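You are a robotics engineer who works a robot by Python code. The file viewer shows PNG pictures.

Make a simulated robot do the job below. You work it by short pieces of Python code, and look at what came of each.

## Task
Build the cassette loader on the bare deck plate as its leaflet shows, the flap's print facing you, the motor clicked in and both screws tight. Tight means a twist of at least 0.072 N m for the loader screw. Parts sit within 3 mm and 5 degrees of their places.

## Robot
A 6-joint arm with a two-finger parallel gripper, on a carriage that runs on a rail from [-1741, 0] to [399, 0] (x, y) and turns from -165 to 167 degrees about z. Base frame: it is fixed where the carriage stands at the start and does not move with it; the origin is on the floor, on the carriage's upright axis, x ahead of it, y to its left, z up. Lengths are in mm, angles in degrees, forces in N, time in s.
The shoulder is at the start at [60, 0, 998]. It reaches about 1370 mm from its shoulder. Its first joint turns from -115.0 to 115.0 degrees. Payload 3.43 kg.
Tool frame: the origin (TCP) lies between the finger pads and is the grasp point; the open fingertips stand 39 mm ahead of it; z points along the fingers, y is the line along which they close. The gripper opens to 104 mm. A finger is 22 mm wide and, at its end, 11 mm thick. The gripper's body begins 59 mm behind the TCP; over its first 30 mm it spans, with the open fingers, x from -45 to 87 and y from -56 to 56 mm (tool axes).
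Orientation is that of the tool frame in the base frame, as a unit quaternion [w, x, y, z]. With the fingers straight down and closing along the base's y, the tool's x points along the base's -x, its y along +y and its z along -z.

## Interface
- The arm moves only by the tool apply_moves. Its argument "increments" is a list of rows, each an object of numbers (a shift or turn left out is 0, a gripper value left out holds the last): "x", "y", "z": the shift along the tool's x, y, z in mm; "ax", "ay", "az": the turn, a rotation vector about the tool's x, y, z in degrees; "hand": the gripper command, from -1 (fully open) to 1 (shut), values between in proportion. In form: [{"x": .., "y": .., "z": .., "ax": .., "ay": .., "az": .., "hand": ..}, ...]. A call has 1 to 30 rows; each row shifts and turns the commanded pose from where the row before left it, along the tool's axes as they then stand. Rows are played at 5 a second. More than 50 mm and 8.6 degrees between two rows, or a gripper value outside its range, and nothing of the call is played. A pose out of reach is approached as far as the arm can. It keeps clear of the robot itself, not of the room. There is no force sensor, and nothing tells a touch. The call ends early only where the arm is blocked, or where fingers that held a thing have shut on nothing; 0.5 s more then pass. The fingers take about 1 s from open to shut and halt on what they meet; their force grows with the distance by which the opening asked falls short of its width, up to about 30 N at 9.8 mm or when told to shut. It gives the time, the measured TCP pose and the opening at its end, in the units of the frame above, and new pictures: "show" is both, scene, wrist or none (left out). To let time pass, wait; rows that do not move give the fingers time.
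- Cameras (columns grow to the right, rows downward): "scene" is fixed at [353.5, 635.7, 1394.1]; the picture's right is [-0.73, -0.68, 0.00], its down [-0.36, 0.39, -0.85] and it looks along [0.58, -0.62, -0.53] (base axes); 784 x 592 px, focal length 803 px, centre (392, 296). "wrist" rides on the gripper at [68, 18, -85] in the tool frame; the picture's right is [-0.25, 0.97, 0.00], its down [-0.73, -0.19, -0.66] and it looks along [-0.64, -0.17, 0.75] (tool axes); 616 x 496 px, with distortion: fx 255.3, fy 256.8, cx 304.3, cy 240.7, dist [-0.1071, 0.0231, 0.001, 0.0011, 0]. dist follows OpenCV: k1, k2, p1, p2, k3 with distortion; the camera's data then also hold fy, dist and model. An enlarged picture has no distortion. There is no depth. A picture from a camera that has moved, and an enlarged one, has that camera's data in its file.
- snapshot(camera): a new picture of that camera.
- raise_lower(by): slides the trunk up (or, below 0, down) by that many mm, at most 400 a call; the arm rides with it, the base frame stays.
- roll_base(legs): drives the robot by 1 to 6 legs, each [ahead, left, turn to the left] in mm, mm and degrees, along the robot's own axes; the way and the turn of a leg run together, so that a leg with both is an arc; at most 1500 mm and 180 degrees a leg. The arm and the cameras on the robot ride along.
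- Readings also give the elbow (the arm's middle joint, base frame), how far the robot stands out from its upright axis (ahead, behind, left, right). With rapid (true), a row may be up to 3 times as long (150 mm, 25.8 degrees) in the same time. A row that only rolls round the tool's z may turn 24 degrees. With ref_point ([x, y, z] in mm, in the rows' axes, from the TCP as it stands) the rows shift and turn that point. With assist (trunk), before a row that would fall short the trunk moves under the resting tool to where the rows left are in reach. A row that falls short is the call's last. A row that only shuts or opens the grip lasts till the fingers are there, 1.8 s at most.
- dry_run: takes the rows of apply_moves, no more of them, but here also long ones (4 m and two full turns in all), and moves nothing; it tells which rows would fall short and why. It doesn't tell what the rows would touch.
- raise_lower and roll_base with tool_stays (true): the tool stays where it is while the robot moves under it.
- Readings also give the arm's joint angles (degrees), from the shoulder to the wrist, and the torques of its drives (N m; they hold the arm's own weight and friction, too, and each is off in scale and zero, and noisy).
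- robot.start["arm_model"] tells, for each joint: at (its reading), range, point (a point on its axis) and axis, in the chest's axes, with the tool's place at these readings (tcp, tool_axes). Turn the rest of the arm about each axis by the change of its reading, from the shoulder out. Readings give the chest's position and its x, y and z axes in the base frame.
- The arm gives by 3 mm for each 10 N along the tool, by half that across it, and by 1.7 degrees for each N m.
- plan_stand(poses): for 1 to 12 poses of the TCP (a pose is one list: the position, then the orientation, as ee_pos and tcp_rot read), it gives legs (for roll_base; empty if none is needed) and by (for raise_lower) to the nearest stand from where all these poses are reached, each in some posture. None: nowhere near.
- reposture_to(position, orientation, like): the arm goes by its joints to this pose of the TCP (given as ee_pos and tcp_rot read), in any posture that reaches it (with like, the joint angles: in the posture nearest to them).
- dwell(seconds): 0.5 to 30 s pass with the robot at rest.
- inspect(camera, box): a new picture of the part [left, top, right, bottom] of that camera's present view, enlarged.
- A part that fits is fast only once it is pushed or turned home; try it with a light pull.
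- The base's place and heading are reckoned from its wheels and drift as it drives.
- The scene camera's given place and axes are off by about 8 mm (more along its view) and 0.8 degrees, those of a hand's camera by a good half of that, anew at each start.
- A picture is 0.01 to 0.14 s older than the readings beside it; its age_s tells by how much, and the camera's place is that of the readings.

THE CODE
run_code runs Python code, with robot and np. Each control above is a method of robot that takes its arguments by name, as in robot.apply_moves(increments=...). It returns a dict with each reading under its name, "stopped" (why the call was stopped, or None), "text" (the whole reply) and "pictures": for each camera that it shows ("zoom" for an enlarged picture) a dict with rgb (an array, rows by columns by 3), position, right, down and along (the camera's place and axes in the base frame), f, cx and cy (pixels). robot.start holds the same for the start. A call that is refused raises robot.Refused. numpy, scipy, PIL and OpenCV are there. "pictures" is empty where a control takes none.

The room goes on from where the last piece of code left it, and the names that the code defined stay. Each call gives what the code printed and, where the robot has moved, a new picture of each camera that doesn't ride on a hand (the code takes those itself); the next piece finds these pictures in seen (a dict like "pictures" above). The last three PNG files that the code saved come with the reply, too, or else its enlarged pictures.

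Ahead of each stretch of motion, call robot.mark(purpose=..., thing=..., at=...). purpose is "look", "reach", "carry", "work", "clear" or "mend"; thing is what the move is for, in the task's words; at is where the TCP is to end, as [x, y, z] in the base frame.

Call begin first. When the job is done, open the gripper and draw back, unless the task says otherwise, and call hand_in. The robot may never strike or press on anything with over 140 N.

Request:
begin()

```text
The code runs in /workdir/runs/start0.
t: 0.0
ee_pos: [709.5, 37.4, 1141.9]
tcp_rot: [0.0, -0.002, 1.0, 0.0]
finger_gap: 104.2
joint angles: [-3.3, 19.9, 0.0, 112.3, 0.0, 47.8, 3.3]
joint torques: [-0.03, -51.26, -1.43, -10.24, 0.06, 0.07, -0.09]
elbow: [336.5, 14.4, 1631.1]
trunk travel left (down, up): [-613.0, 377.0]
robot x, y, heading: [-1.5, 0.2, -0.1]
stands out: [770.0, 1971.0, 393.0, 247.0]
chest position: [-0.0, 1.5, 998.0]
chest axes: [[1.0, 0.0, 0.0], [0.0, 1.0, 0.0], [0.0, 0.0, 1.0]]
at 0 s; pictures: scene
```

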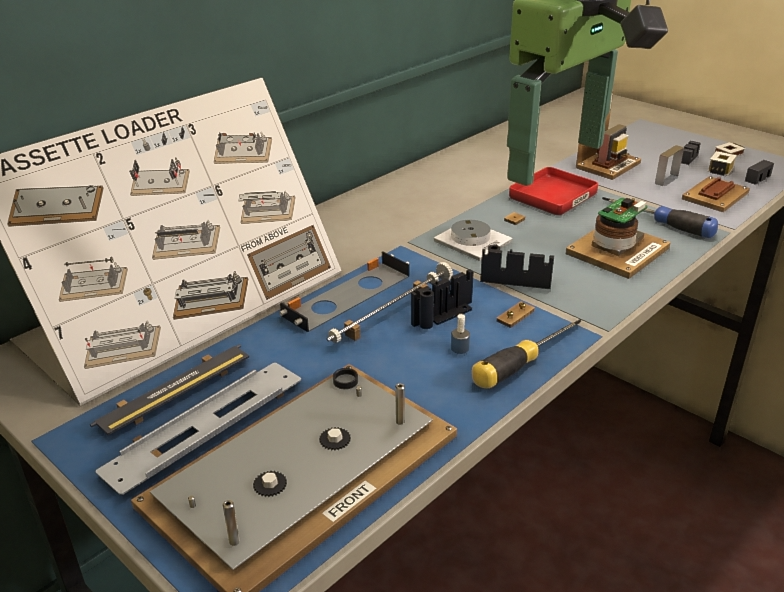

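```python
from PIL import Image
import json
print({k:v for k,v in robot.start.items() if k!='pictures'})
def sv(p,n):
    Image.fromarray(p['rgb']).save(n)
r=robot.inspect(camera='scene',box=[0,70,350,410]); p=r['pictures']['zoom']; print(p['rgb'].shape,{k:v for k,v in p.items() if k!='rgb'}); sv(p,'leaf.png')
r=robot.snapshot(camera='wrist'); p=r['pictures']['wrist']; sv(p,'w0.png');print({k:v for k,v in p.items() if k!='rgb'})
```

```text
{'stopped': None, 'text': 't: 0.0\nee_pos: [709.5, 37.4, 1141.9]\ntcp_rot: [0.0, -0.002, 1.0, 0.0]\nfinger_gap: 104.2\njoint angles: [-3.3, 19.9, 0.0, 112.3, 0.0, 47.8, 3.3]\njoint torques: [-0.03, -51.26, -1.43, -10.24, 0.06, 0.07, -0.09]\nelbow: [336.5, 14.4, 1631.1]\ntrunk travel left (down, up): [-613.0, 377.0]\nrobot x, y, heading: [-1.5, 0.2, -0.1]\nstands out: [770.0, 1971.0, 393.0, 247.0]\nchest position: [-0.0, 1.5, 998.0]\nchest axes: [[1.0, 0.0, 0.0], [0.0, 1.0, 0.0], [0.0, 0.0, 1.0]]', 't': 0.0, 'ee_pos': [709.5, 37.4, 1141.9], 'tcp_rot': [0.0, -0.002, 1.0, 0.0], 'finger_gap': 104.2, 'joint angles': [-3.3, 19.9, 0.0, 112.3, 0.0, 47.8, 3.3], 'joint torques': [-0.03, -51.26, -1.43, -10.24, 0.06, 0.07, -0.09], 'elbow': [336.5, 14.4, 1631.1], 'trunk travel left (down, up)': [-613.0, 377.0], 'robot x, y, heading': [-1.5, 0.2, -0.1], 'stands out': [770.0, 1971.0, 393.0, 247.0], 'chest position': [-0.0, 1.5, 998.0], 'chest axes': [[1.0, 0.0, 0.0], [0.0, 1.0, 0.0], [0.0, 0.0, 1.0]], 'arm_model': {'at': [-3.29, 19.89, 0.0, 112.31, 0.0, 47.79, 3.29], 'range': [[-112.0, 112.0], [-18.0, 155.0], [0.0, 0.0], [2.0, 147.0], [-164.0, 164.0], [-115.0, 115.0], [-172.0, 172.0]], 'point': [[60.0, 0.0, -100.0], [60.0, 0.0, 0.0], [130.3, 4.0, 194.6], [338.0, 16.0, 633.0], [477.9, 24.0, 568.5], [709.3, 37.3, 358.4], [709.3, 37.3, 288.4]], 'axis':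 [[0.0, 0.0, -1.0], [-0.0574, 0.9984, 0.0], [0.0, 0.0, 0.0], [-0.0574, 0.9984, 0.0], [0.7395, 0.0425, -0.6718], [-0.0574, 0.9984, 0.0], [0.0, 0.0, -1.0]], 'slides': [False, False, False, False, False, False, False], 'tcp': [709.3, 37.3, 143.9], 'tool_axes': [[-1.0, 0.0, 0.0], [0.0, 1.0, 0.0], [0.0, 0.0, -1.0]]}}
(592, 784, 3) {'position': array([ 353.5,  635.7, 1394.1]), 'right': array([-0.7306, -0.6828,  0.    ]), 'down': array([-0.3616,  0.3869, -0.8483]), 'along': array([ 0.5792, -0.6198, -0.5295]), 'f': 1398.2, 'cx': 682.5, 'cy': 393.5, 'age_s': 0.044}
{'position': array([ 642.5,   57.5, 1227.3]), 'right': array([2.524e-01, 9.676e-01, 7.000e-04]), 'down': array([ 0.7292, -0.1906,  0.6573]), 'along': array([ 0.6362, -0.1654, -0.7537]), 'f': 255.3, 'cx': 304.3, 'cy': 240.7, 'fy': 256.8, 'dist': array([-0.1071,  0.0231,  0.001 ,  0.0011,  0.    ]), 'model': 'radial', 'age_s': 0.033}
at 0 s; pictures: leaf.png, w0.png
```

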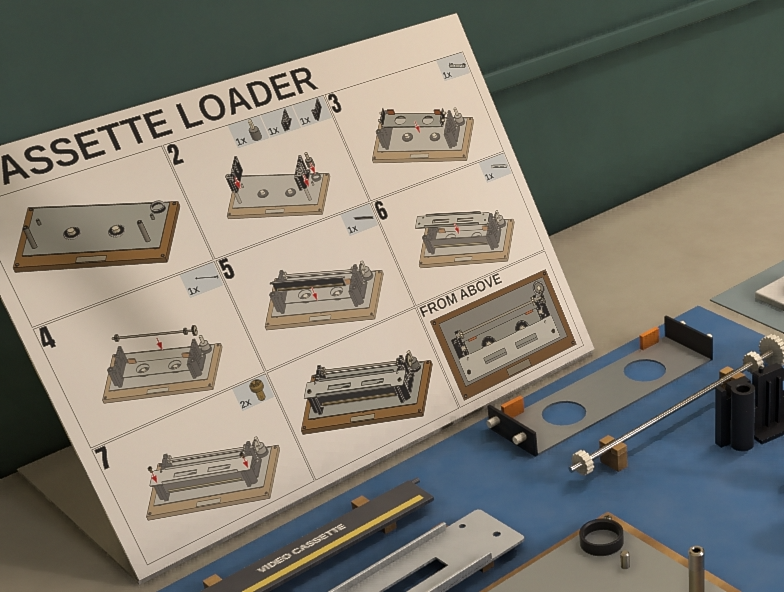

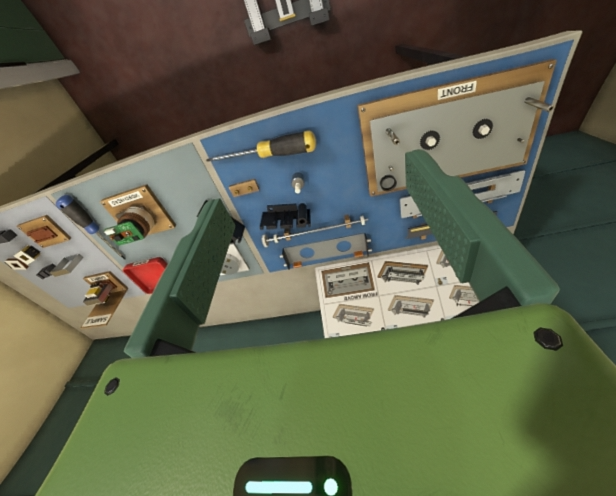

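```python
def zoom(cam,box,n=None):
    r=robot.inspect(camera=cam,box=[float(b) for b in box]); p=r['pictures']['zoom']
    if n: sv(p,n)
    return p
zoom('scene',[0,160,120,250],'a.png');zoom('scene',[100,115,220,205],'b.png');zoom('scene',[185,90,305,180],'c.png')
```

```text
at 0 s; pictures: a.png, b.png, c.png
```

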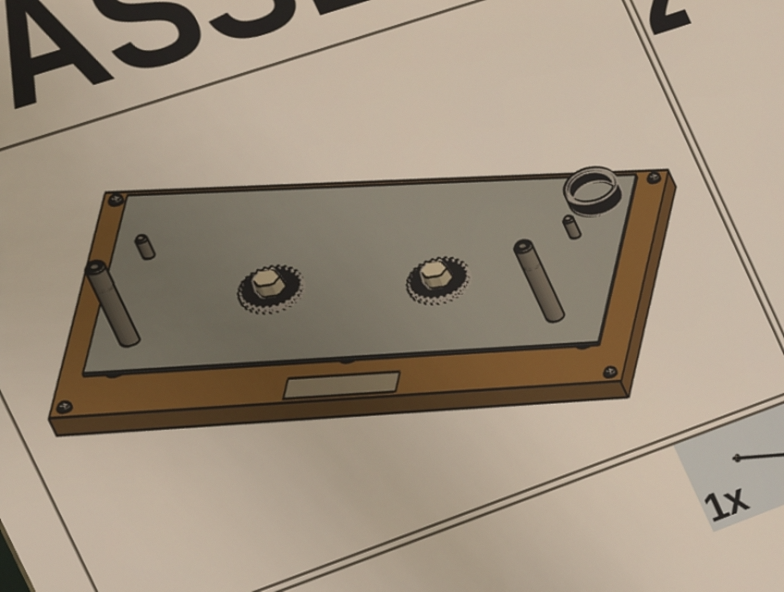

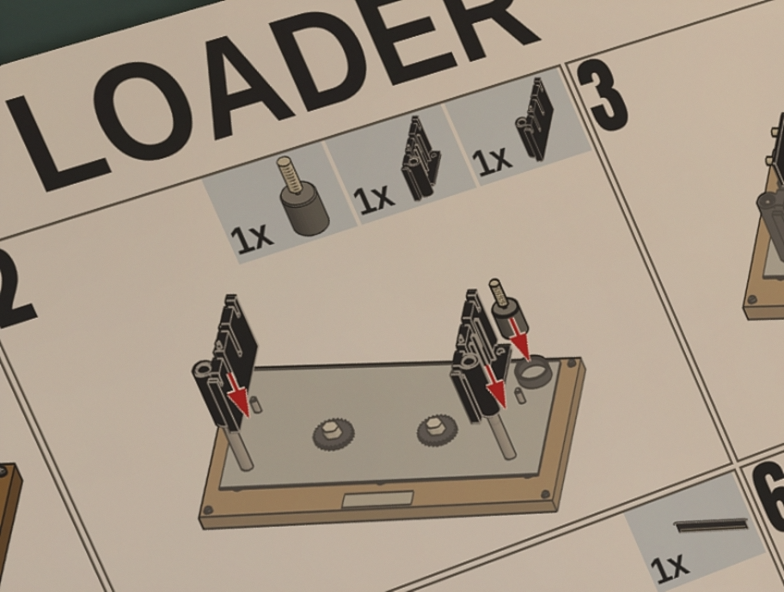

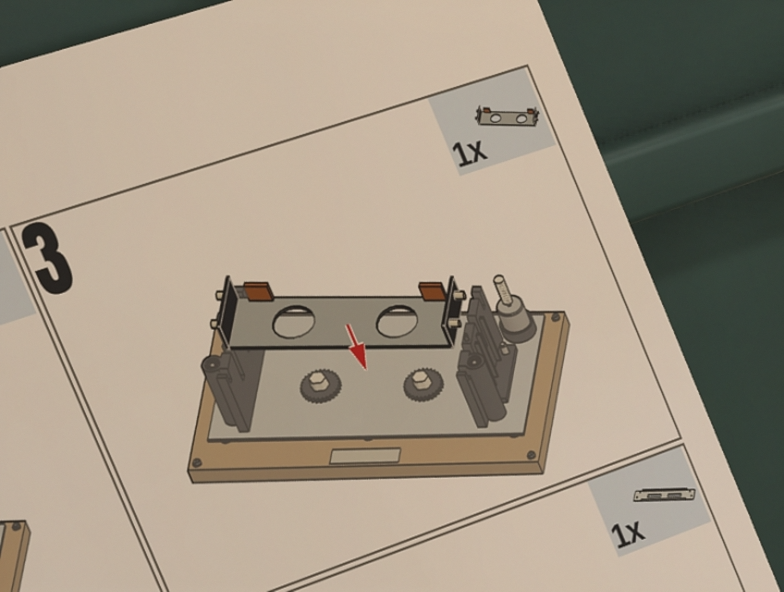

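```python
zoom('scene',[35,218,155,308],'a.png');zoom('scene',[125,180,245,270],'b.png');zoom('scene',[205,150,325,240],'c.png')
```

```text
at 0 s; pictures: a.png, b.png, c.png
```

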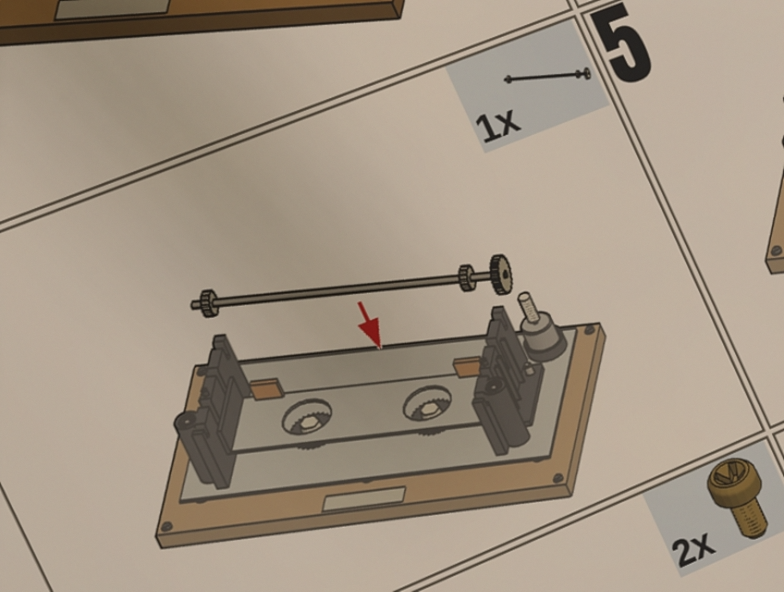

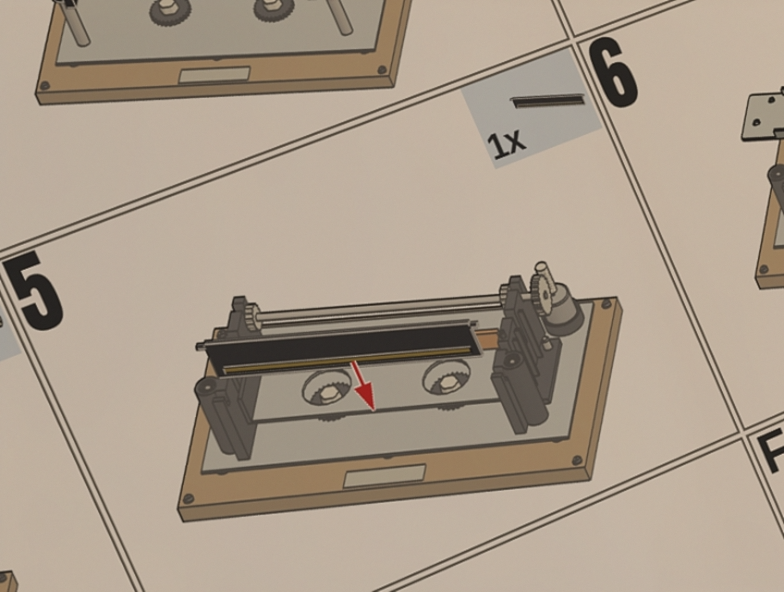

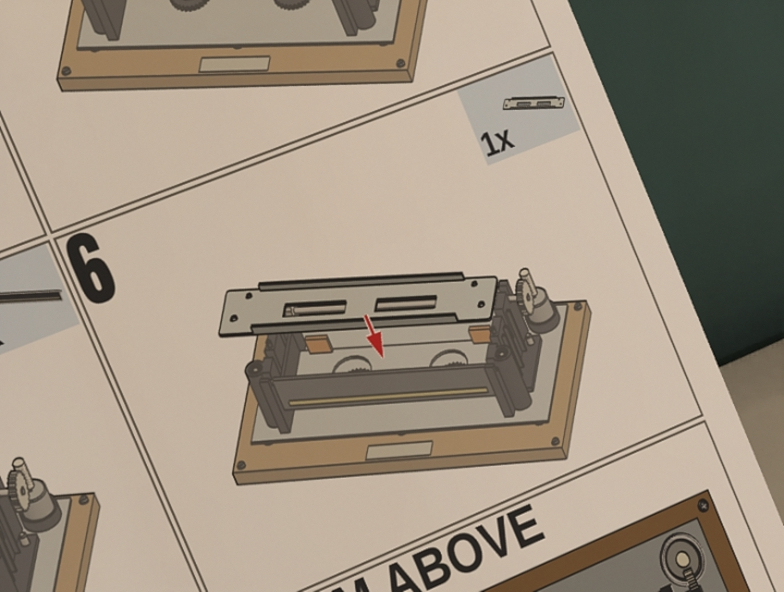

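```python
zoom('scene',[60,282,180,372],'a.png');zoom('scene',[155,250,265,332],'b.png');zoom('scene',[230,220,340,302],'c.png')
```

```text
at 0 s; pictures: a.png, b.png, c.png
```

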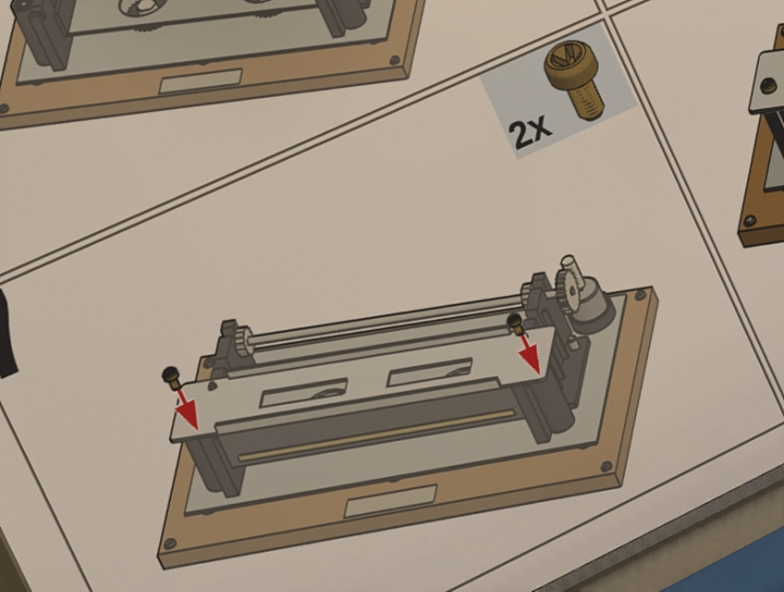

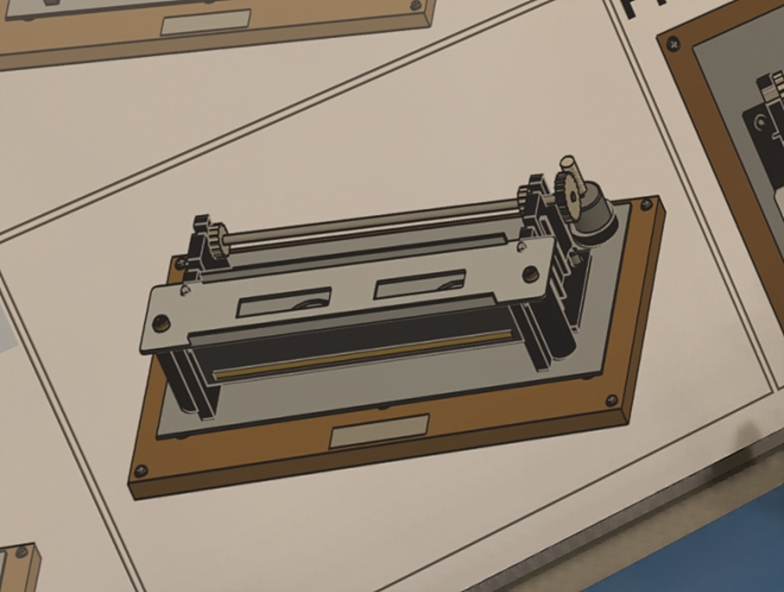

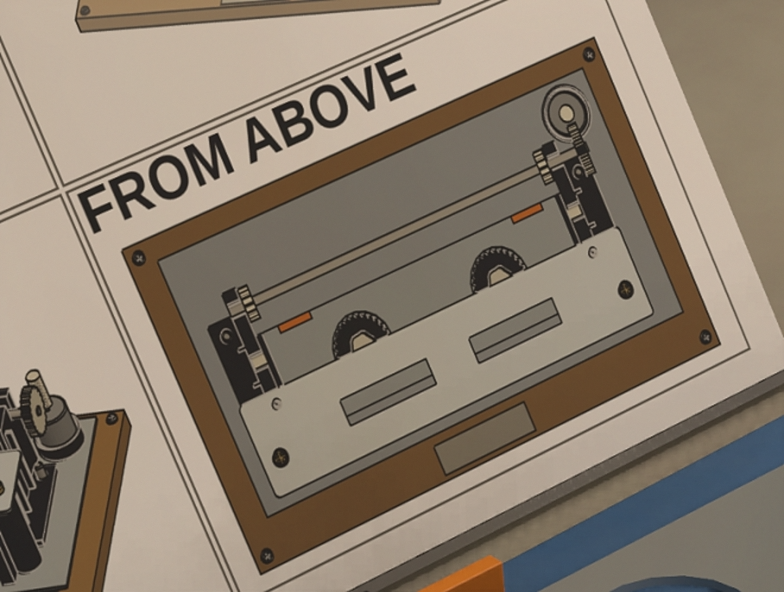

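```python
zoom('scene',[395,245,525,343],'a.png');zoom('scene',[460,225,590,323],'b.png');zoom('scene',[270,240,420,353],'c.png')
```

```text
at 0 s; pictures: a.png, b.png, c.png
```

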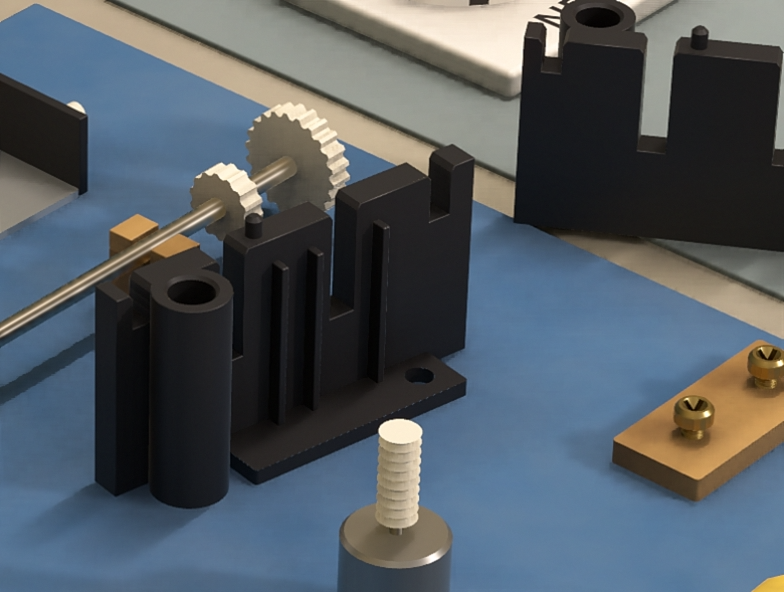

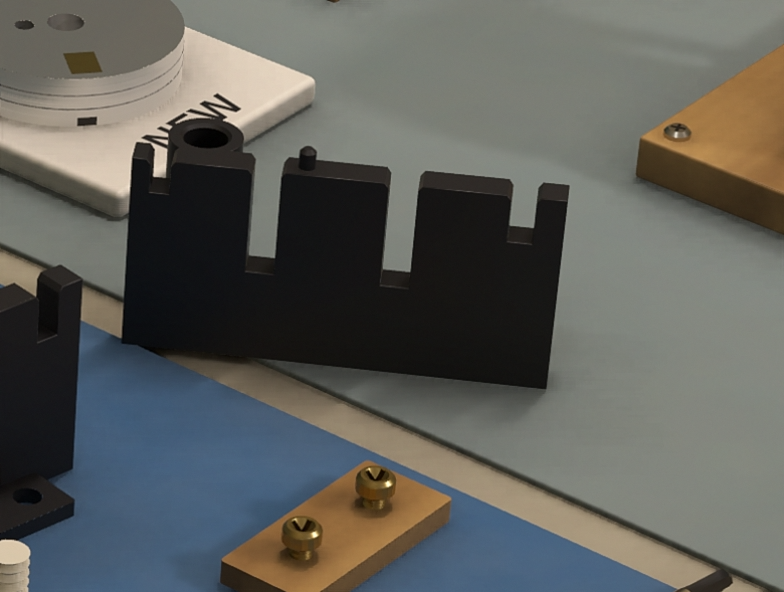

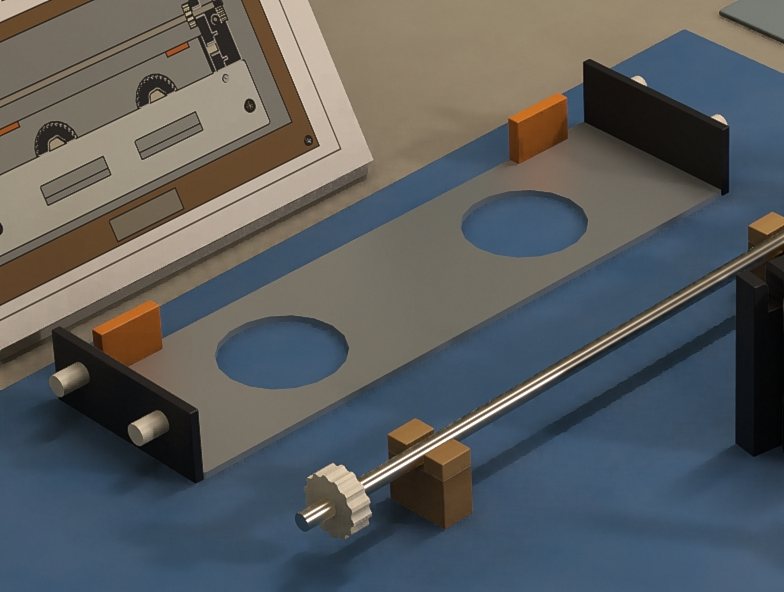

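```python
zoom('scene',[80,330,310,503],'a.png');zoom('scene',[440,290,590,403],'b.png');zoom('scene',[125,350,465,592],'c.png')
```

```text
at 0 s; pictures: a.png, b.png, c.png
```

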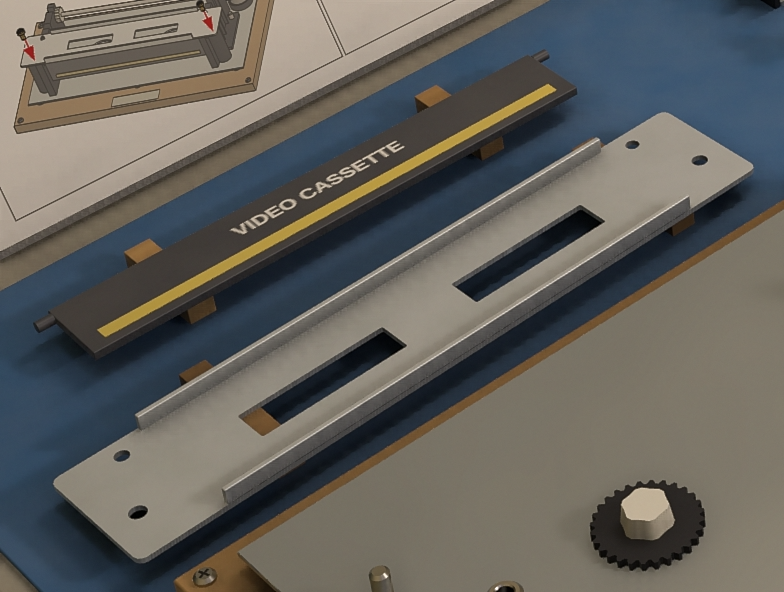

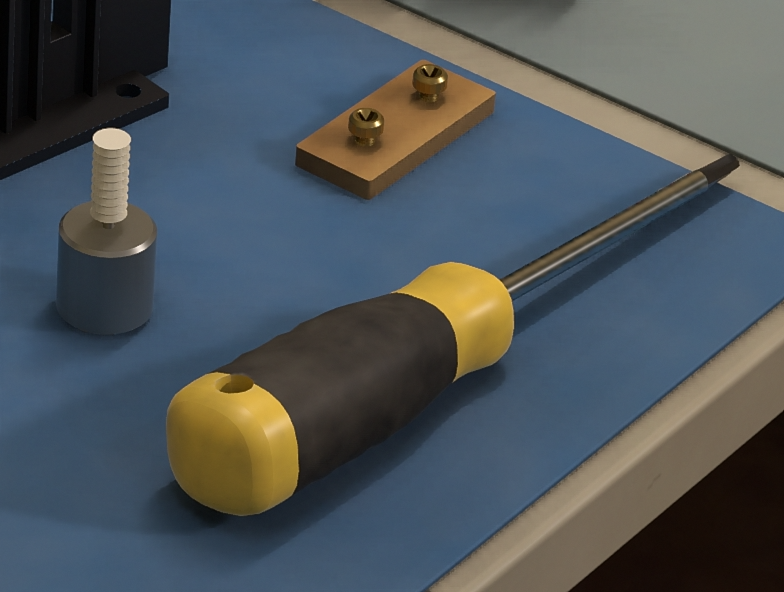

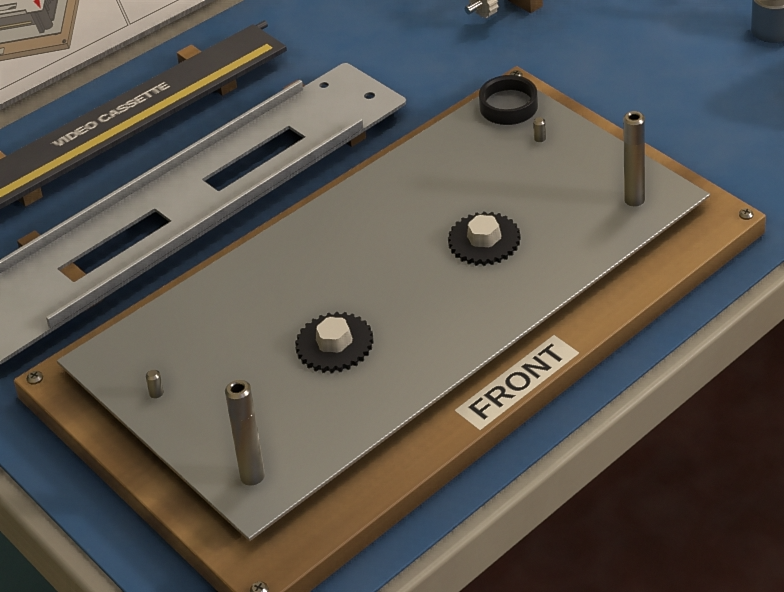

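```python
W1=zoom('wrist',[350,50,565,223],'a.png');W2=zoom('wrist',[200,110,345,227],'b.png');W3=zoom('wrist',[250,180,390,293],'c.png')
for p in (W1,W2,W3): print(p['rgb'].shape,{k:v for k,v in p.items() if k!='rgb'})
```

```text
(500, 616, 3) {'position': array([ 642.5,   57.5, 1227.3]), 'right': array([2.524e-01, 9.676e-01, 7.000e-04]), 'down': array([ 0.7292, -0.1906,  0.6573]), 'along': array([ 0.6362, -0.1654, -0.7537]), 'f': 628.4, 'cx': -113.0, 'cy': 538.3, 'age_s': 0.033}
(500, 616, 3) {'position': array([ 642.5,   57.5, 1227.3]), 'right': array([2.524e-01, 9.676e-01, 7.000e-04]), 'down': array([ 0.7292, -0.1906,  0.6573]), 'along': array([ 0.6362, -0.1654, -0.7537]), 'f': 1038.3, 'cx': 445.6, 'cy': 555.3, 'age_s': 0.033}
(500, 616, 3) {'position': array([ 642.5,   57.5, 1227.3]), 'right': array([2.524e-01, 9.676e-01, 7.000e-04]), 'down': array([ 0.7292, -0.1906,  0.6573]), 'along': array([ 0.6362, -0.1654, -0.7537]), 'f': 1106.4, 'cx': 238.0, 'cy': 268.9, 'age_s': 0.033}
at 0 s; pictures: a.png, b.png, c.png
```

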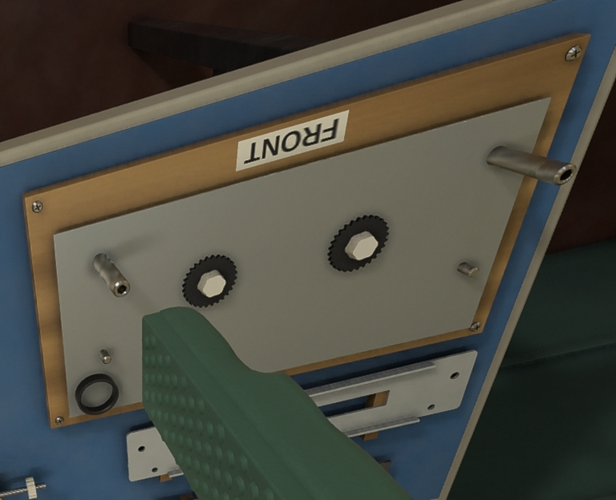

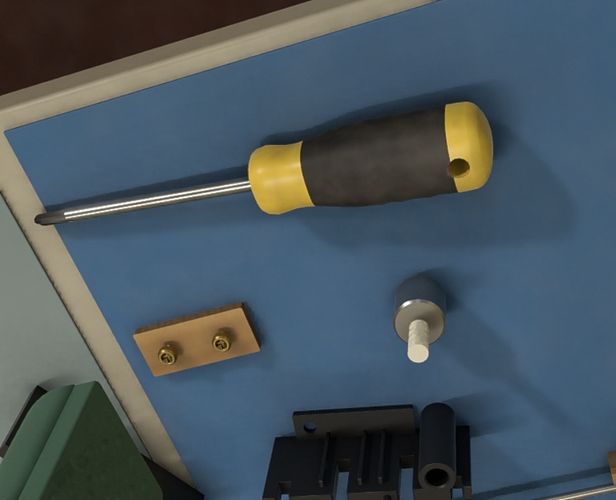

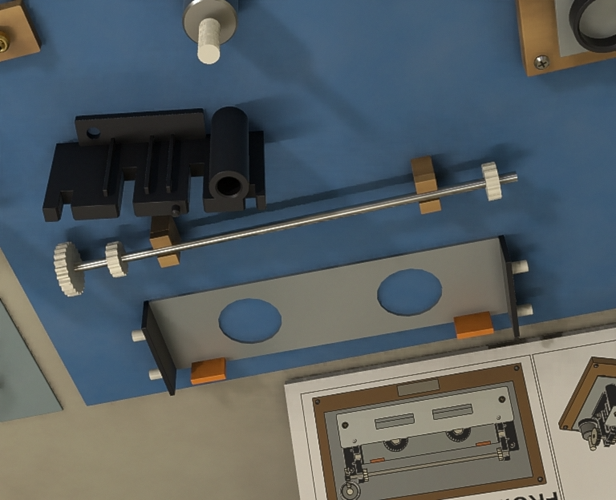

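```python
import cv2
from scipy.spatial.transform import Rotation as Rot
from scipy.optimize import least_squares
from PIL import ImageDraw
np.set_printoptions(precision=2,suppress=True,linewidth=160)
def camR(p): 
    M=np.array([p['right'],p['down'],p['along']]).T
    U,_,Vt=np.linalg.svd(M); return U@Vt
def ray(p,u,v):
    if 'dist' in p:
        K=np.array([[p['f'],0,p['cx']],[0,p['fy'],p['cy']],[0,0,1]])
        x,y=cv2.undistortPointsIter(np.array([[[u,v]]],float),K,np.array(p['dist']),None,None,(3,50,1e-8))[0,0]
    else: x,y=(u-p['cx'])/p['f'],(v-p['cy'])/p['f']
    d=camR(p)@np.array([x,y,1]); return np.array(p['position'],float),d/np.linalg.norm(d)
def proj(p,X):
    c=(np.atleast_2d(np.array(X,float))-p['position'])@camR(p)
    x,y=c[:,0]/c[:,2],c[:,1]/c[:,2]
    if 'dist' in p:
        k1,k2,p1,p2,k3=p['dist'];r2=x*x+y*y;g=1+k1*r2+k2*r2*r2
        x,y=x*g+2*p1*x*y+p2*(r2+2*x*x),y*g+p1*(r2+2*y*y)+2*p2*x*y
    o=np.c_[p['f']*x+p['cx'],p.get('fy',p['f'])*y+p['cy']]
    return o[0] if np.ndim(X)==1 else o
def tri(*obs):
    A=np.zeros((3,3));b=np.zeros(3);rs=[ray(*o) for o in obs]
    for o,d in rs:
        M=np.eye(3)-np.outer(d,d);A+=M;b+=M@o
    X=np.linalg.solve(A,b)
    return X,[round(float(np.linalg.norm(np.cross(X-o,d))),2) for o,d in rs]
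def onz(p,u,v,z):
    o,d=ray(p,u,v);return o+d*(z-o[2])/d[2]
S1=zoom('scene',[125,350,465,592]);S2=zoom('scene',[440,290,590,403]);S3=zoom('scene',[270,240,420,353]);S4=zoom('scene',[395,245,525,343]);S5=zoom('scene',[80,330,310,503]);S6=zoom('scene',[460,225,590,323])
rough={}
for n,a,b in [('postL',(S1,238,387),(W1,565,173)),('postR',(S1,635,116),(W1,121,289)),('scrFR',(S1,747,213),(W1,37,206)),('scrFL',(S1,260,587),(W1,574,53)),('scrBL',(S1,35,376),(W1,475,327)),('hubL',(S1,333,327),(W1,364,246)),('hubR',(S1,484,224),(W1,213,285)),('pinR',(S1,540,121),(W1,107,360)),('pinL',(S1,153,374),(W1,475,271)),
 ('worm',(S2,112,139),(W2,418,353)),('s1',(S2,366,116),(W2,221,343)),('s2',(S2,431,73),(W2,167,355)),('tip',(S2,738,159),(W2,35,219)),('hole',(S2,235,383),(W2,459,168)),('tubeR',(S4,191,290),(W3,229,186)),('footR',(S4,419,375),(W3,94,132)),('shaftL',(S3,301,522),(W3,517,177)),('trayhL',(S3,282,352),(W3,409,292)),('trayhR',(S3,524,223),(W3,250,321)),('tpL1',(S5,138,512),(W1,454,376)),('tpL2',(S5,121,455),(W1,431,407)),('tpR1',(S5,700,160),(W1,141,448)),('tpR2',(S5,632,145),(W1,155,469))]:
    X,e=tri(a,b);rough[n]=X;print(n,X,e)
```

```text
postL [796.12 369.39 870.59] [1.29, 1.29]
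postR [794.88 151.09 876.01] [0.31, 0.31]
scrFR [755.61 118.22 821.93] [1.35, 1.35]
scrFL [756.83 396.9  816.29] [0.57, 0.57]
scrBL [907.92 396.77 817.59] [1.41, 1.41]
hubL [825.5  302.79 833.69] [1.32, 1.32]
hubR [825.05 216.75 835.75] [0.57, 0.57]
pinR [855.78 151.23 839.97] [0.02, 0.02]
pinL [857.53 370.48 834.77] [1.22, 1.22]
worm [840.99  -5.93 865.7 ] [1.27, 1.27]
s1 [829.93 -90.6  837.04] [2.5, 2.5]
s2 [ 828.05 -114.2   839.36] [2.81, 2.81]
tip [ 761.16 -144.44  829.69] [5.15, 5.15]
hole [781.22  25.42 844.24] [2.19, 2.19]
tubeR [901.14 -13.44 868.99] [0.05, 0.05]
footR [885.74 -70.39 829.05] [1.29, 1.29]
shaftL [956.93 104.03 831.03] [0.77, 0.77]
trayhL [1024.75   46.9   820.37] [1.88, 1.88]
trayhR [1018.26  -33.42  826.06] [1.49, 1.49]
tpL1 [945.36 395.94 815.96] [1.43, 1.43]
tpL2 [968.67 387.22 816.68] [1.85, 1.85]
tpR1 [947.65 179.3  821.34] [1.54, 1.54]
tpR2 [970.58 190.01 821.54] [1.71, 1.71]
at 0 s; pictures: 025_zoom.png, 026_zoom.png, 027_zoom.png
```

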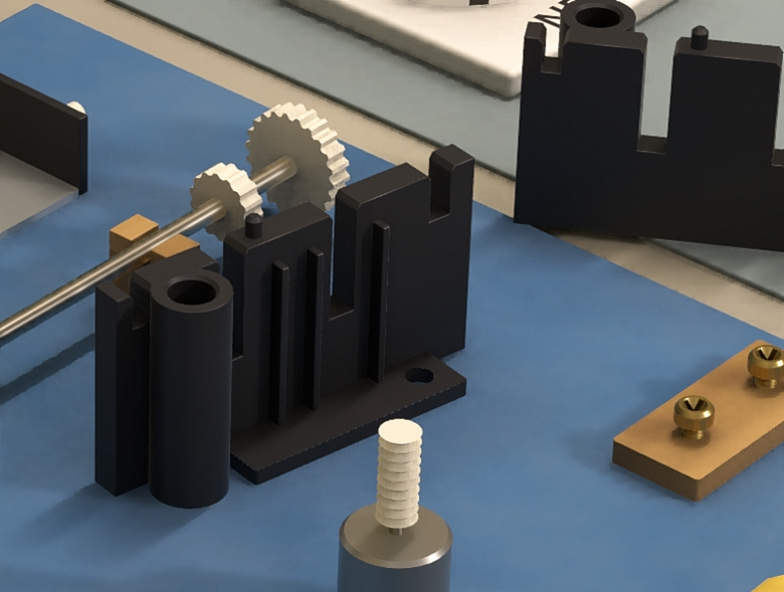

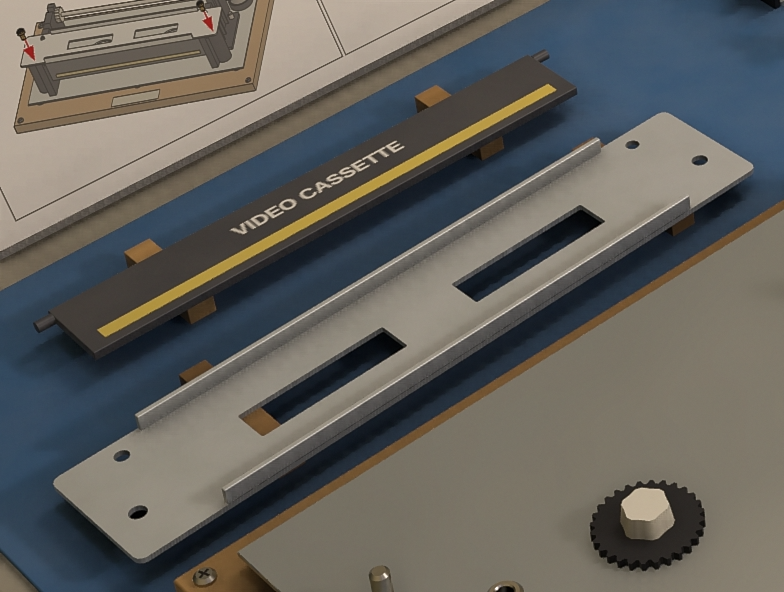

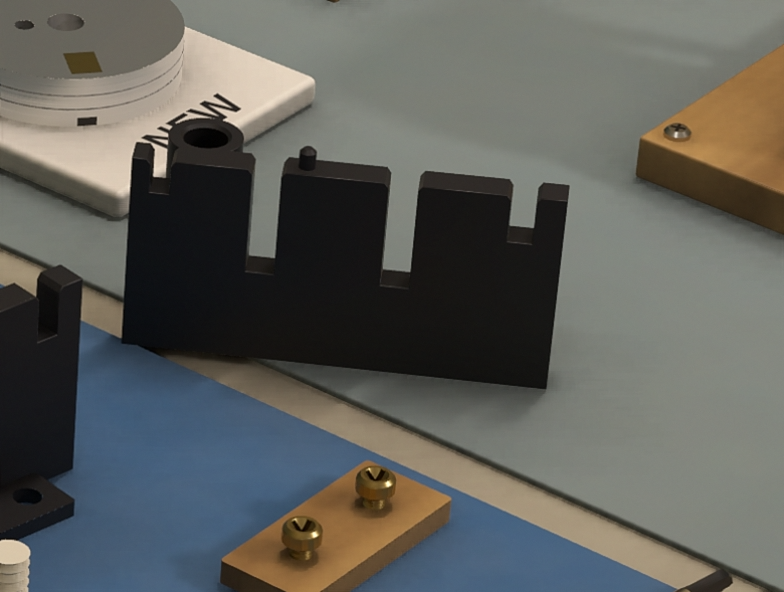

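```python
import time
t0=time.time()
F0=zoom('scene',[490,40,640,200],'a.png')
F1=zoom('wrist',[150,180,270,330],'b.png');F2=zoom('wrist',[390,135,510,285],'c.png')
print(time.time()-t0)
for p in (F0,F1,F2): print(p['rgb'].shape,p['f'],p['cx'],p['cy'])
def q2R(q): return Rot.from_quat([q[1],q[2],q[3],q[0]]).as_matrix()
def R2q(R):
    q=Rot.from_matrix(R).as_quat();return [float(q[3]),float(q[0]),float(q[1]),float(q[2])]
P0=np.array(robot.start['ee_pos']);R0=q2R(robot.start['tcp_rot'])
for sy in(-1,1):
  for yy in (52.1,63.1):
    for xx in(-11,11):
        X=P0+R0@np.array([xx,sy*yy,39]);print(xx,sy*yy,proj(F0,X),proj(F1 if sy<0 else F2,X))
r=robot.inspect(camera='wrist',box=[150,180,270,330]);print(r.keys());print(r['text'])
```

```text
2.0773303508758545
(592, 784, 3) 2971.1 -248.1 947.2
(500, 616, 3) 814.5 622.6 202.3
(500, 616, 3) 790.5 -172.5 354.8
-11 -52.1 [430.15 417.19] [359.73 144.73]
11 -52.1 [504.81 439.39] [301.29  46.78]
-11 -63.1 [452.78 405.52] [307.75 156.44]
11 -63.1 [527.14 427.32] [245.    60.88]
-11 52.1 [194.   538.96] [117.22 176.27]
11 52.1 [271.33 565.46] [113.94  53.95]
-11 63.1 [166.52 553.13] [182.91 161.48]
11 63.1 [244.1  580.16] [187.11  35.61]
dict_keys(['stopped', 'text', '3.19 times; it has an f, cx and cy of its own', 'pictures'])
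3.19 times; it has an f, cx and cy of its own
at 0 s; pictures: a.png, b.png, c.png
```

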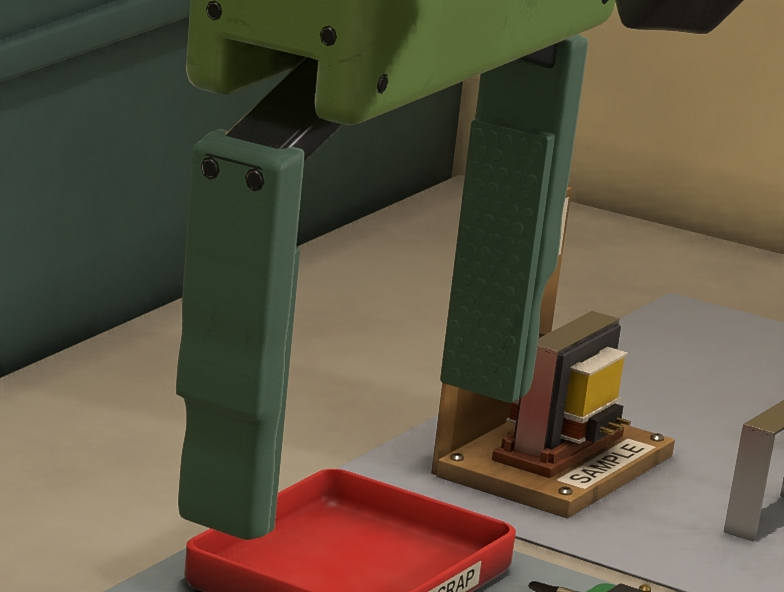

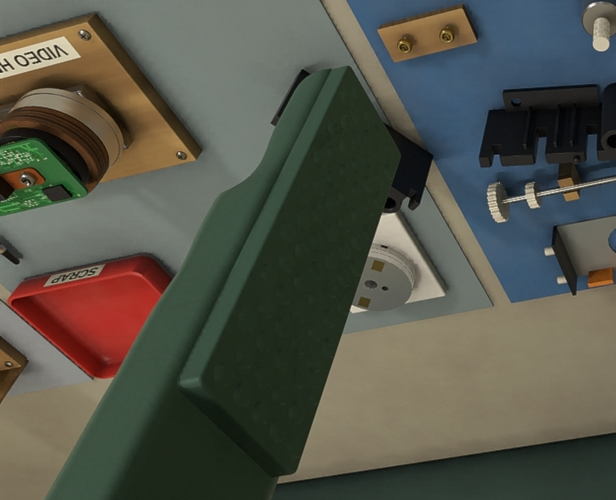

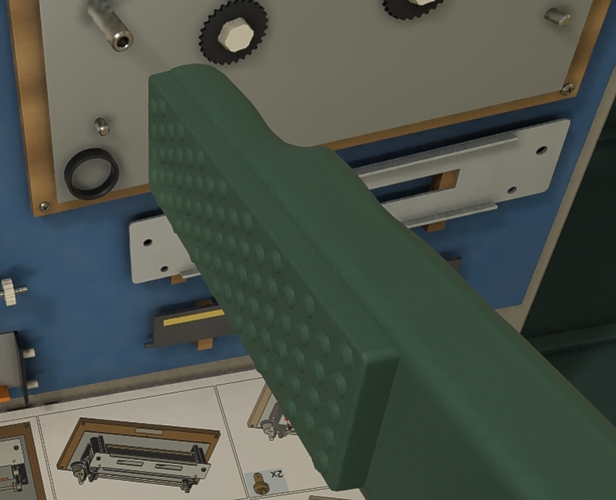

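```python
import os,glob
V={}
state={k:v for k,v in robot.start.items() if k!='pictures'}
def grab(cam,name,box=None,z=6.0):
    base=robot.snapshot(camera=cam)['pictures'][cam]
    H,W=base['rgb'].shape[:2]
    if box is None: box=[0,0,W,H] if cam=='scene' else [0,0,W,370]
    tw,th=W/z,H/z
    ov=0.94 if cam=='scene' else 0.86
    def starts(a,b,t,L):
        a=max(a,0);b=min(b,L)
        if b-a<=t: return [min(max((a+b-t)/2,0),L-t)]
        n=int(np.ceil((b-a-t)/(t*ov)))+1; return list(np.linspace(a,b-t,n))
    tiles=[]
    for y in starts(box[1],box[3],th,H):
        for x in starts(box[0],box[2],tw,W):
            tiles.append(zoom(cam,[x,y,x+tw,y+th]))
    f=base['f']*z
    x0=min(-t['cx']/t['f'] for t in tiles);x1=max((t['rgb'].shape[1]-t['cx'])/t['f'] for t in tiles)
    y0=min(-t['cy']/t['f'] for t in tiles);y1=max((t['rgb'].shape[0]-t['cy'])/t['f'] for t in tiles)
    cx,cy=-x0*f,-y0*f;Wm,Hm=int((x1-x0)*f),int((y1-y0)*f)
    out=np.zeros((Hm,Wm,3),np.uint8)
    for t in tiles:
        s=f/t['f']
        M=np.array([[s,0,cx-s*t['cx']+0.5*s-0.5],[0,s,cy-s*t['cy']+0.5*s-0.5]])
        w=cv2.warpAffine(t['rgb'],M,(Wm,Hm),flags=cv2.INTER_CUBIC,borderMode=cv2.BORDER_REPLICATE)
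        m=cv2.warpAffine(np.full(t['rgb'].shape[:2],255,np.uint8),M,(Wm,Hm),flags=cv2.INTER_LINEAR)>250
        out[m]=w[m]
    v=dict(rgb=out,f=f,cx=cx,cy=cy,cam=cam,name=name,P=np.array(state['ee_pos']),R=q2R(state['tcp_rot']),gap=state['finger_gap'],joints=state['joint angles'],raw=base)
    for k in('position','right','down','along'): v[k]=np.array(base[k]);v[k+'0']=np.array(base[k])
    v['Rc0']=camR(base)
    V[name]=v;return v
t0=time.time()
grab('scene','s0');print(time.time()-t0)
grab('wrist','w0');print(time.time()-t0)
def over(n,fn,w=1400):
    im=V[n]['rgb'];s=w/im.shape[1];Image.fromarray(cv2.resize(im,None,fx=s,fy=s,interpolation=cv2.INTER_AREA)).save(fn);print(n,im.shape,'scale',1/s)
over('s0','a.png');over('w0','b.png')
```

```text
65.3152813911438
101.68122839927673
s0 (3551, 4703, 3) scale 3.359285714285714
w0 (2564, 4225, 3) scale 3.017857142857143
at 0 s; pictures: a.png, b.png
```

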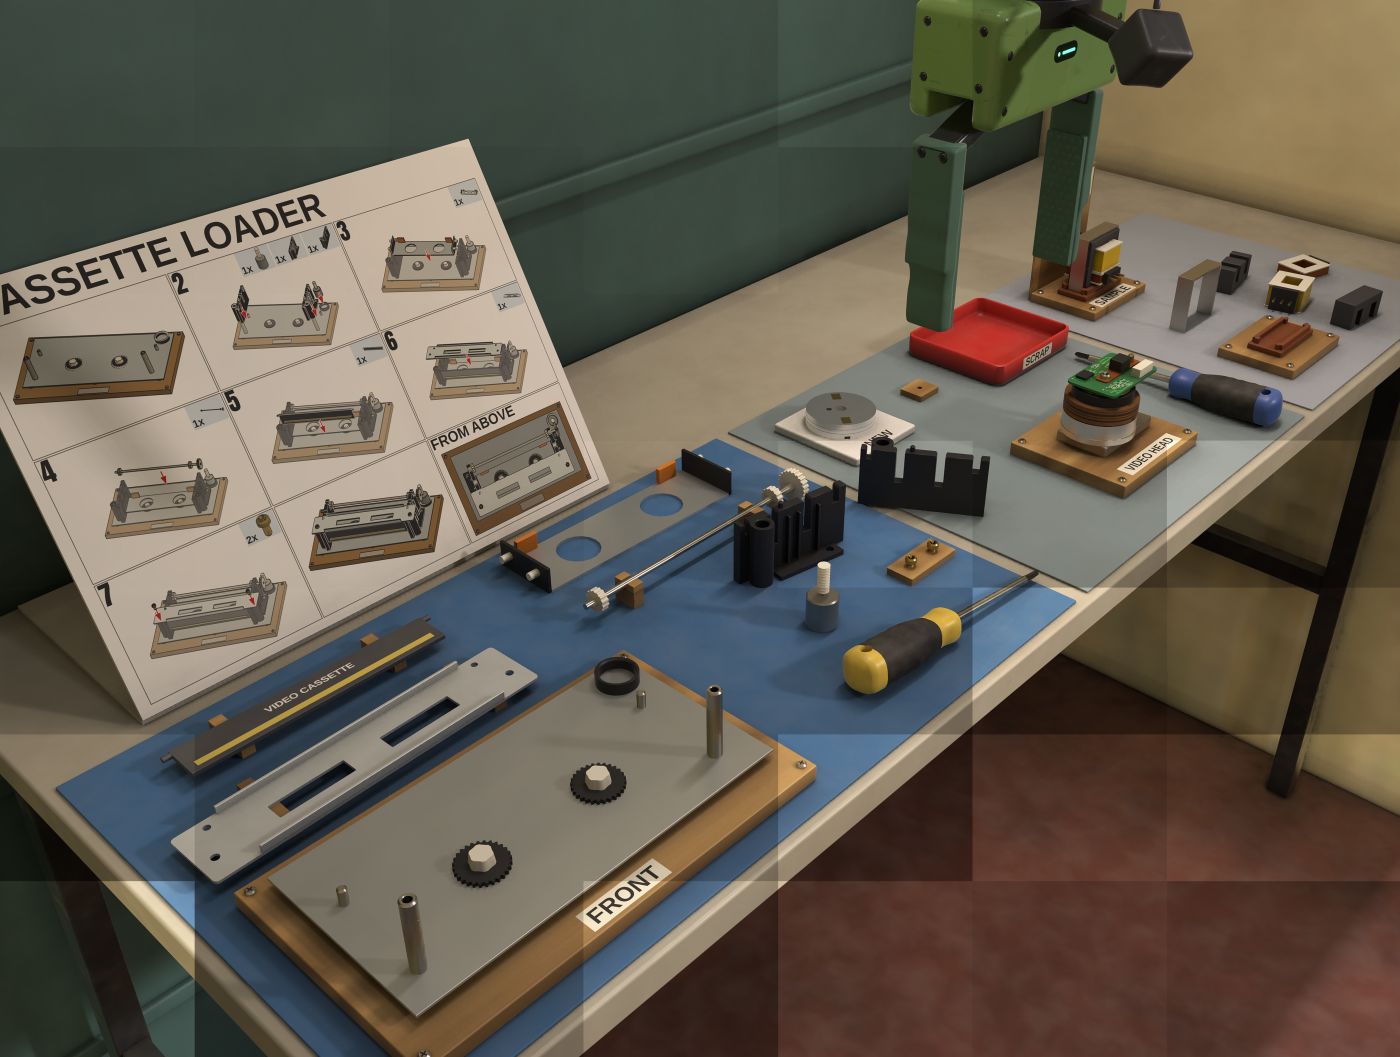

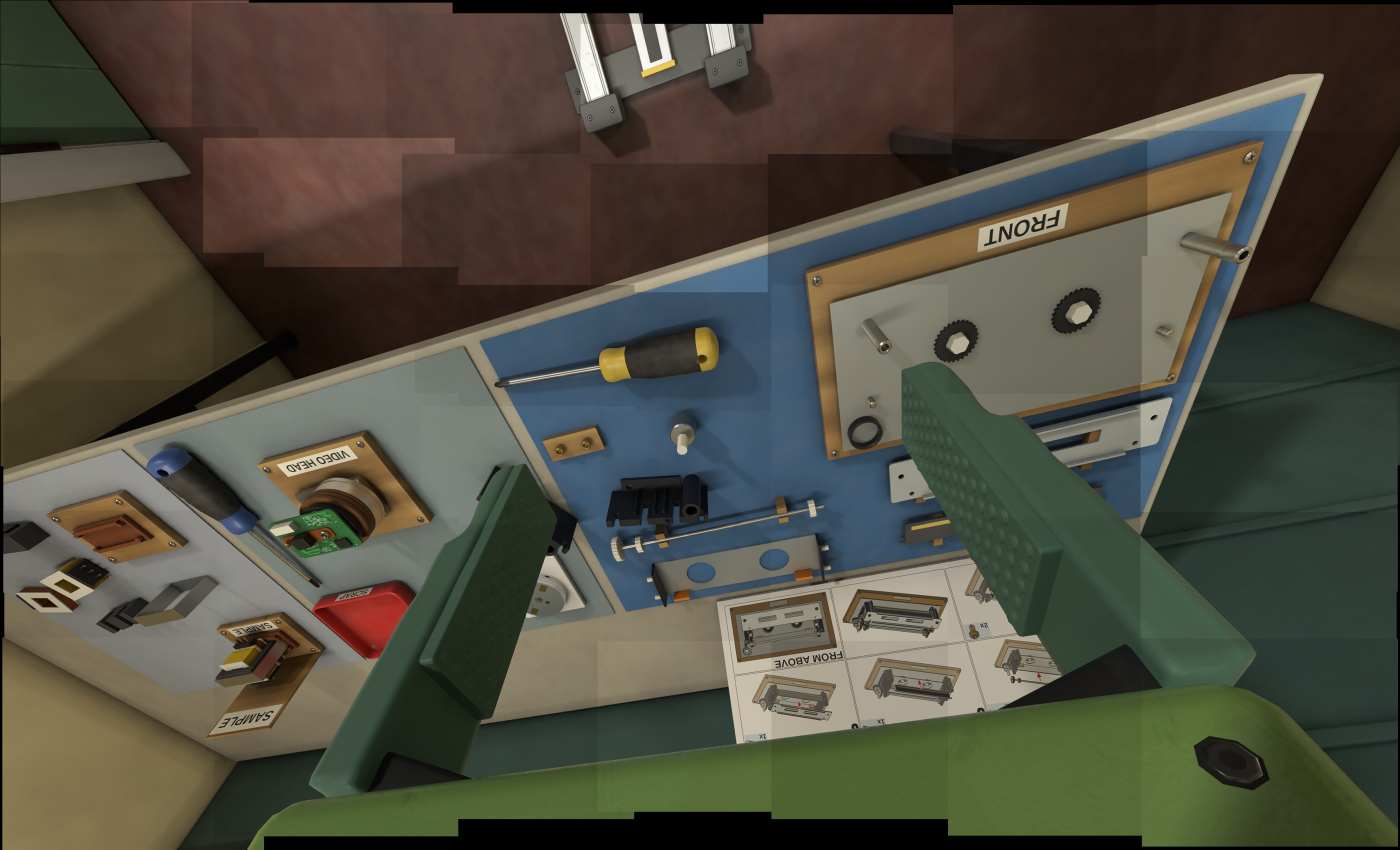

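```python
MONT={}
def crop(v,c,half,size,gamma=1.0):
    s=size/(2*half)
    M=np.array([[s,0,-s*(c[0]-half)+0.5*s-0.5],[0,s,-s*(c[1]-half)+0.5*s-0.5]])
    src=v['rgb']
    if s<0.7: src=cv2.GaussianBlur(src,(0,0),0.4/s)
    w=cv2.warpAffine(src,M,(size,size),flags=cv2.INTER_CUBIC)
    if gamma!=1: w=(255*(w/255.)**gamma).astype(np.uint8)
    return w
def mont(items,fn,half=40,size=200,cols=5,gamma=0.8,cross=True):
    rows=(len(items)+cols-1)//cols
    im=Image.new('RGB',(cols*size,rows*size));d=ImageDraw.Draw(im);L=[]
    for i,it in enumerate(items):
        vn,n,c=it[:3];h=it[3] if len(it)>3 else half
        x,y=(i%cols)*size,(i//cols)*size
        im.paste(Image.fromarray(crop(V[vn],c,h,size,gamma)),(x,y))
        d.text((x+3,y+2),f'{vn}:{n}',fill=(255,255,0));d.rectangle([x,y,x+size,y+size],outline=(255,255,255))
        if cross:
            m=size//2
            d.line([x+m-4,y+m,x+m+4,y+m],fill=(255,0,0));d.line([x+m,y+m-4,x+m,y+m+4],fill=(255,0,0))
        L.append((vn,n,np.array(c,float),h))
    MONT[fn]=(L,size,cols);im.save(fn)
OBS={}
def pick(fn,pts):
    L,size,cols=MONT[fn];out=[]
    for p in pts:
        x,y=p[:2];i=int(y//size)*cols+int(x//size);vn,n,c,h=L[i]
        if len(p)>2:n=p[2]
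        uv=c+(np.array([x%size,y%size])+0.5-size/2)*2*h/size
        OBS[(vn,n)]=uv;out.append((vn,n,uv,h))
    return out
ks,kw=3.359286,3.017857
lm={'postL':((408,900),(1243,255)),'postR':((714,689),(885,346)),'scrFR':((802,764),(817,281)),'scrFL':((424,1052),(1250,157)),'scrBL':((250,890),(1171,378)),'hubL':((482,853),(1080,314)),'hubR':((597,773),(959,344)),'worm':((824,565),(682,449)),'s1':((911,558),(586,444)),'s2':((932,543),(559,451)),'tubeR':((763,524),(691,510)),'footR':((830,549),(628,483)),'vh1':((1023,441),(423,519)),'vh2':((1123,483),(360,443)),'vh3':((1185,432),(269,468)),'t1':((1291,367),(120,498)),'t2':((1228,347),(175,543)),'t3':((1329,339),(58,515)),'sa1':((1093,311),(278,621)),'sa2':((1136,286),(222,634))}
mont([('s0',n,np.array(a)*ks) for n,(a,b) in lm.items()],'a.png',half=50)
mont([('w0',n,np.array(b)*kw) for n,(a,b) in lm.items()],'b.png',half=45)
mont([('w0','fLtip',np.array([530,495])*kw,160),('w0','fRtip',np.array([925,400])*kw,160),('w0','fLtop',np.array([460,685])*kw,160),('w0','fRtop',np.array([1035,590])*kw,160)],'c.png',size=500,cols=2,gamma=0.6,cross=False)
```

```text
at 0 s; pictures: a.png, b.png, c.png
```

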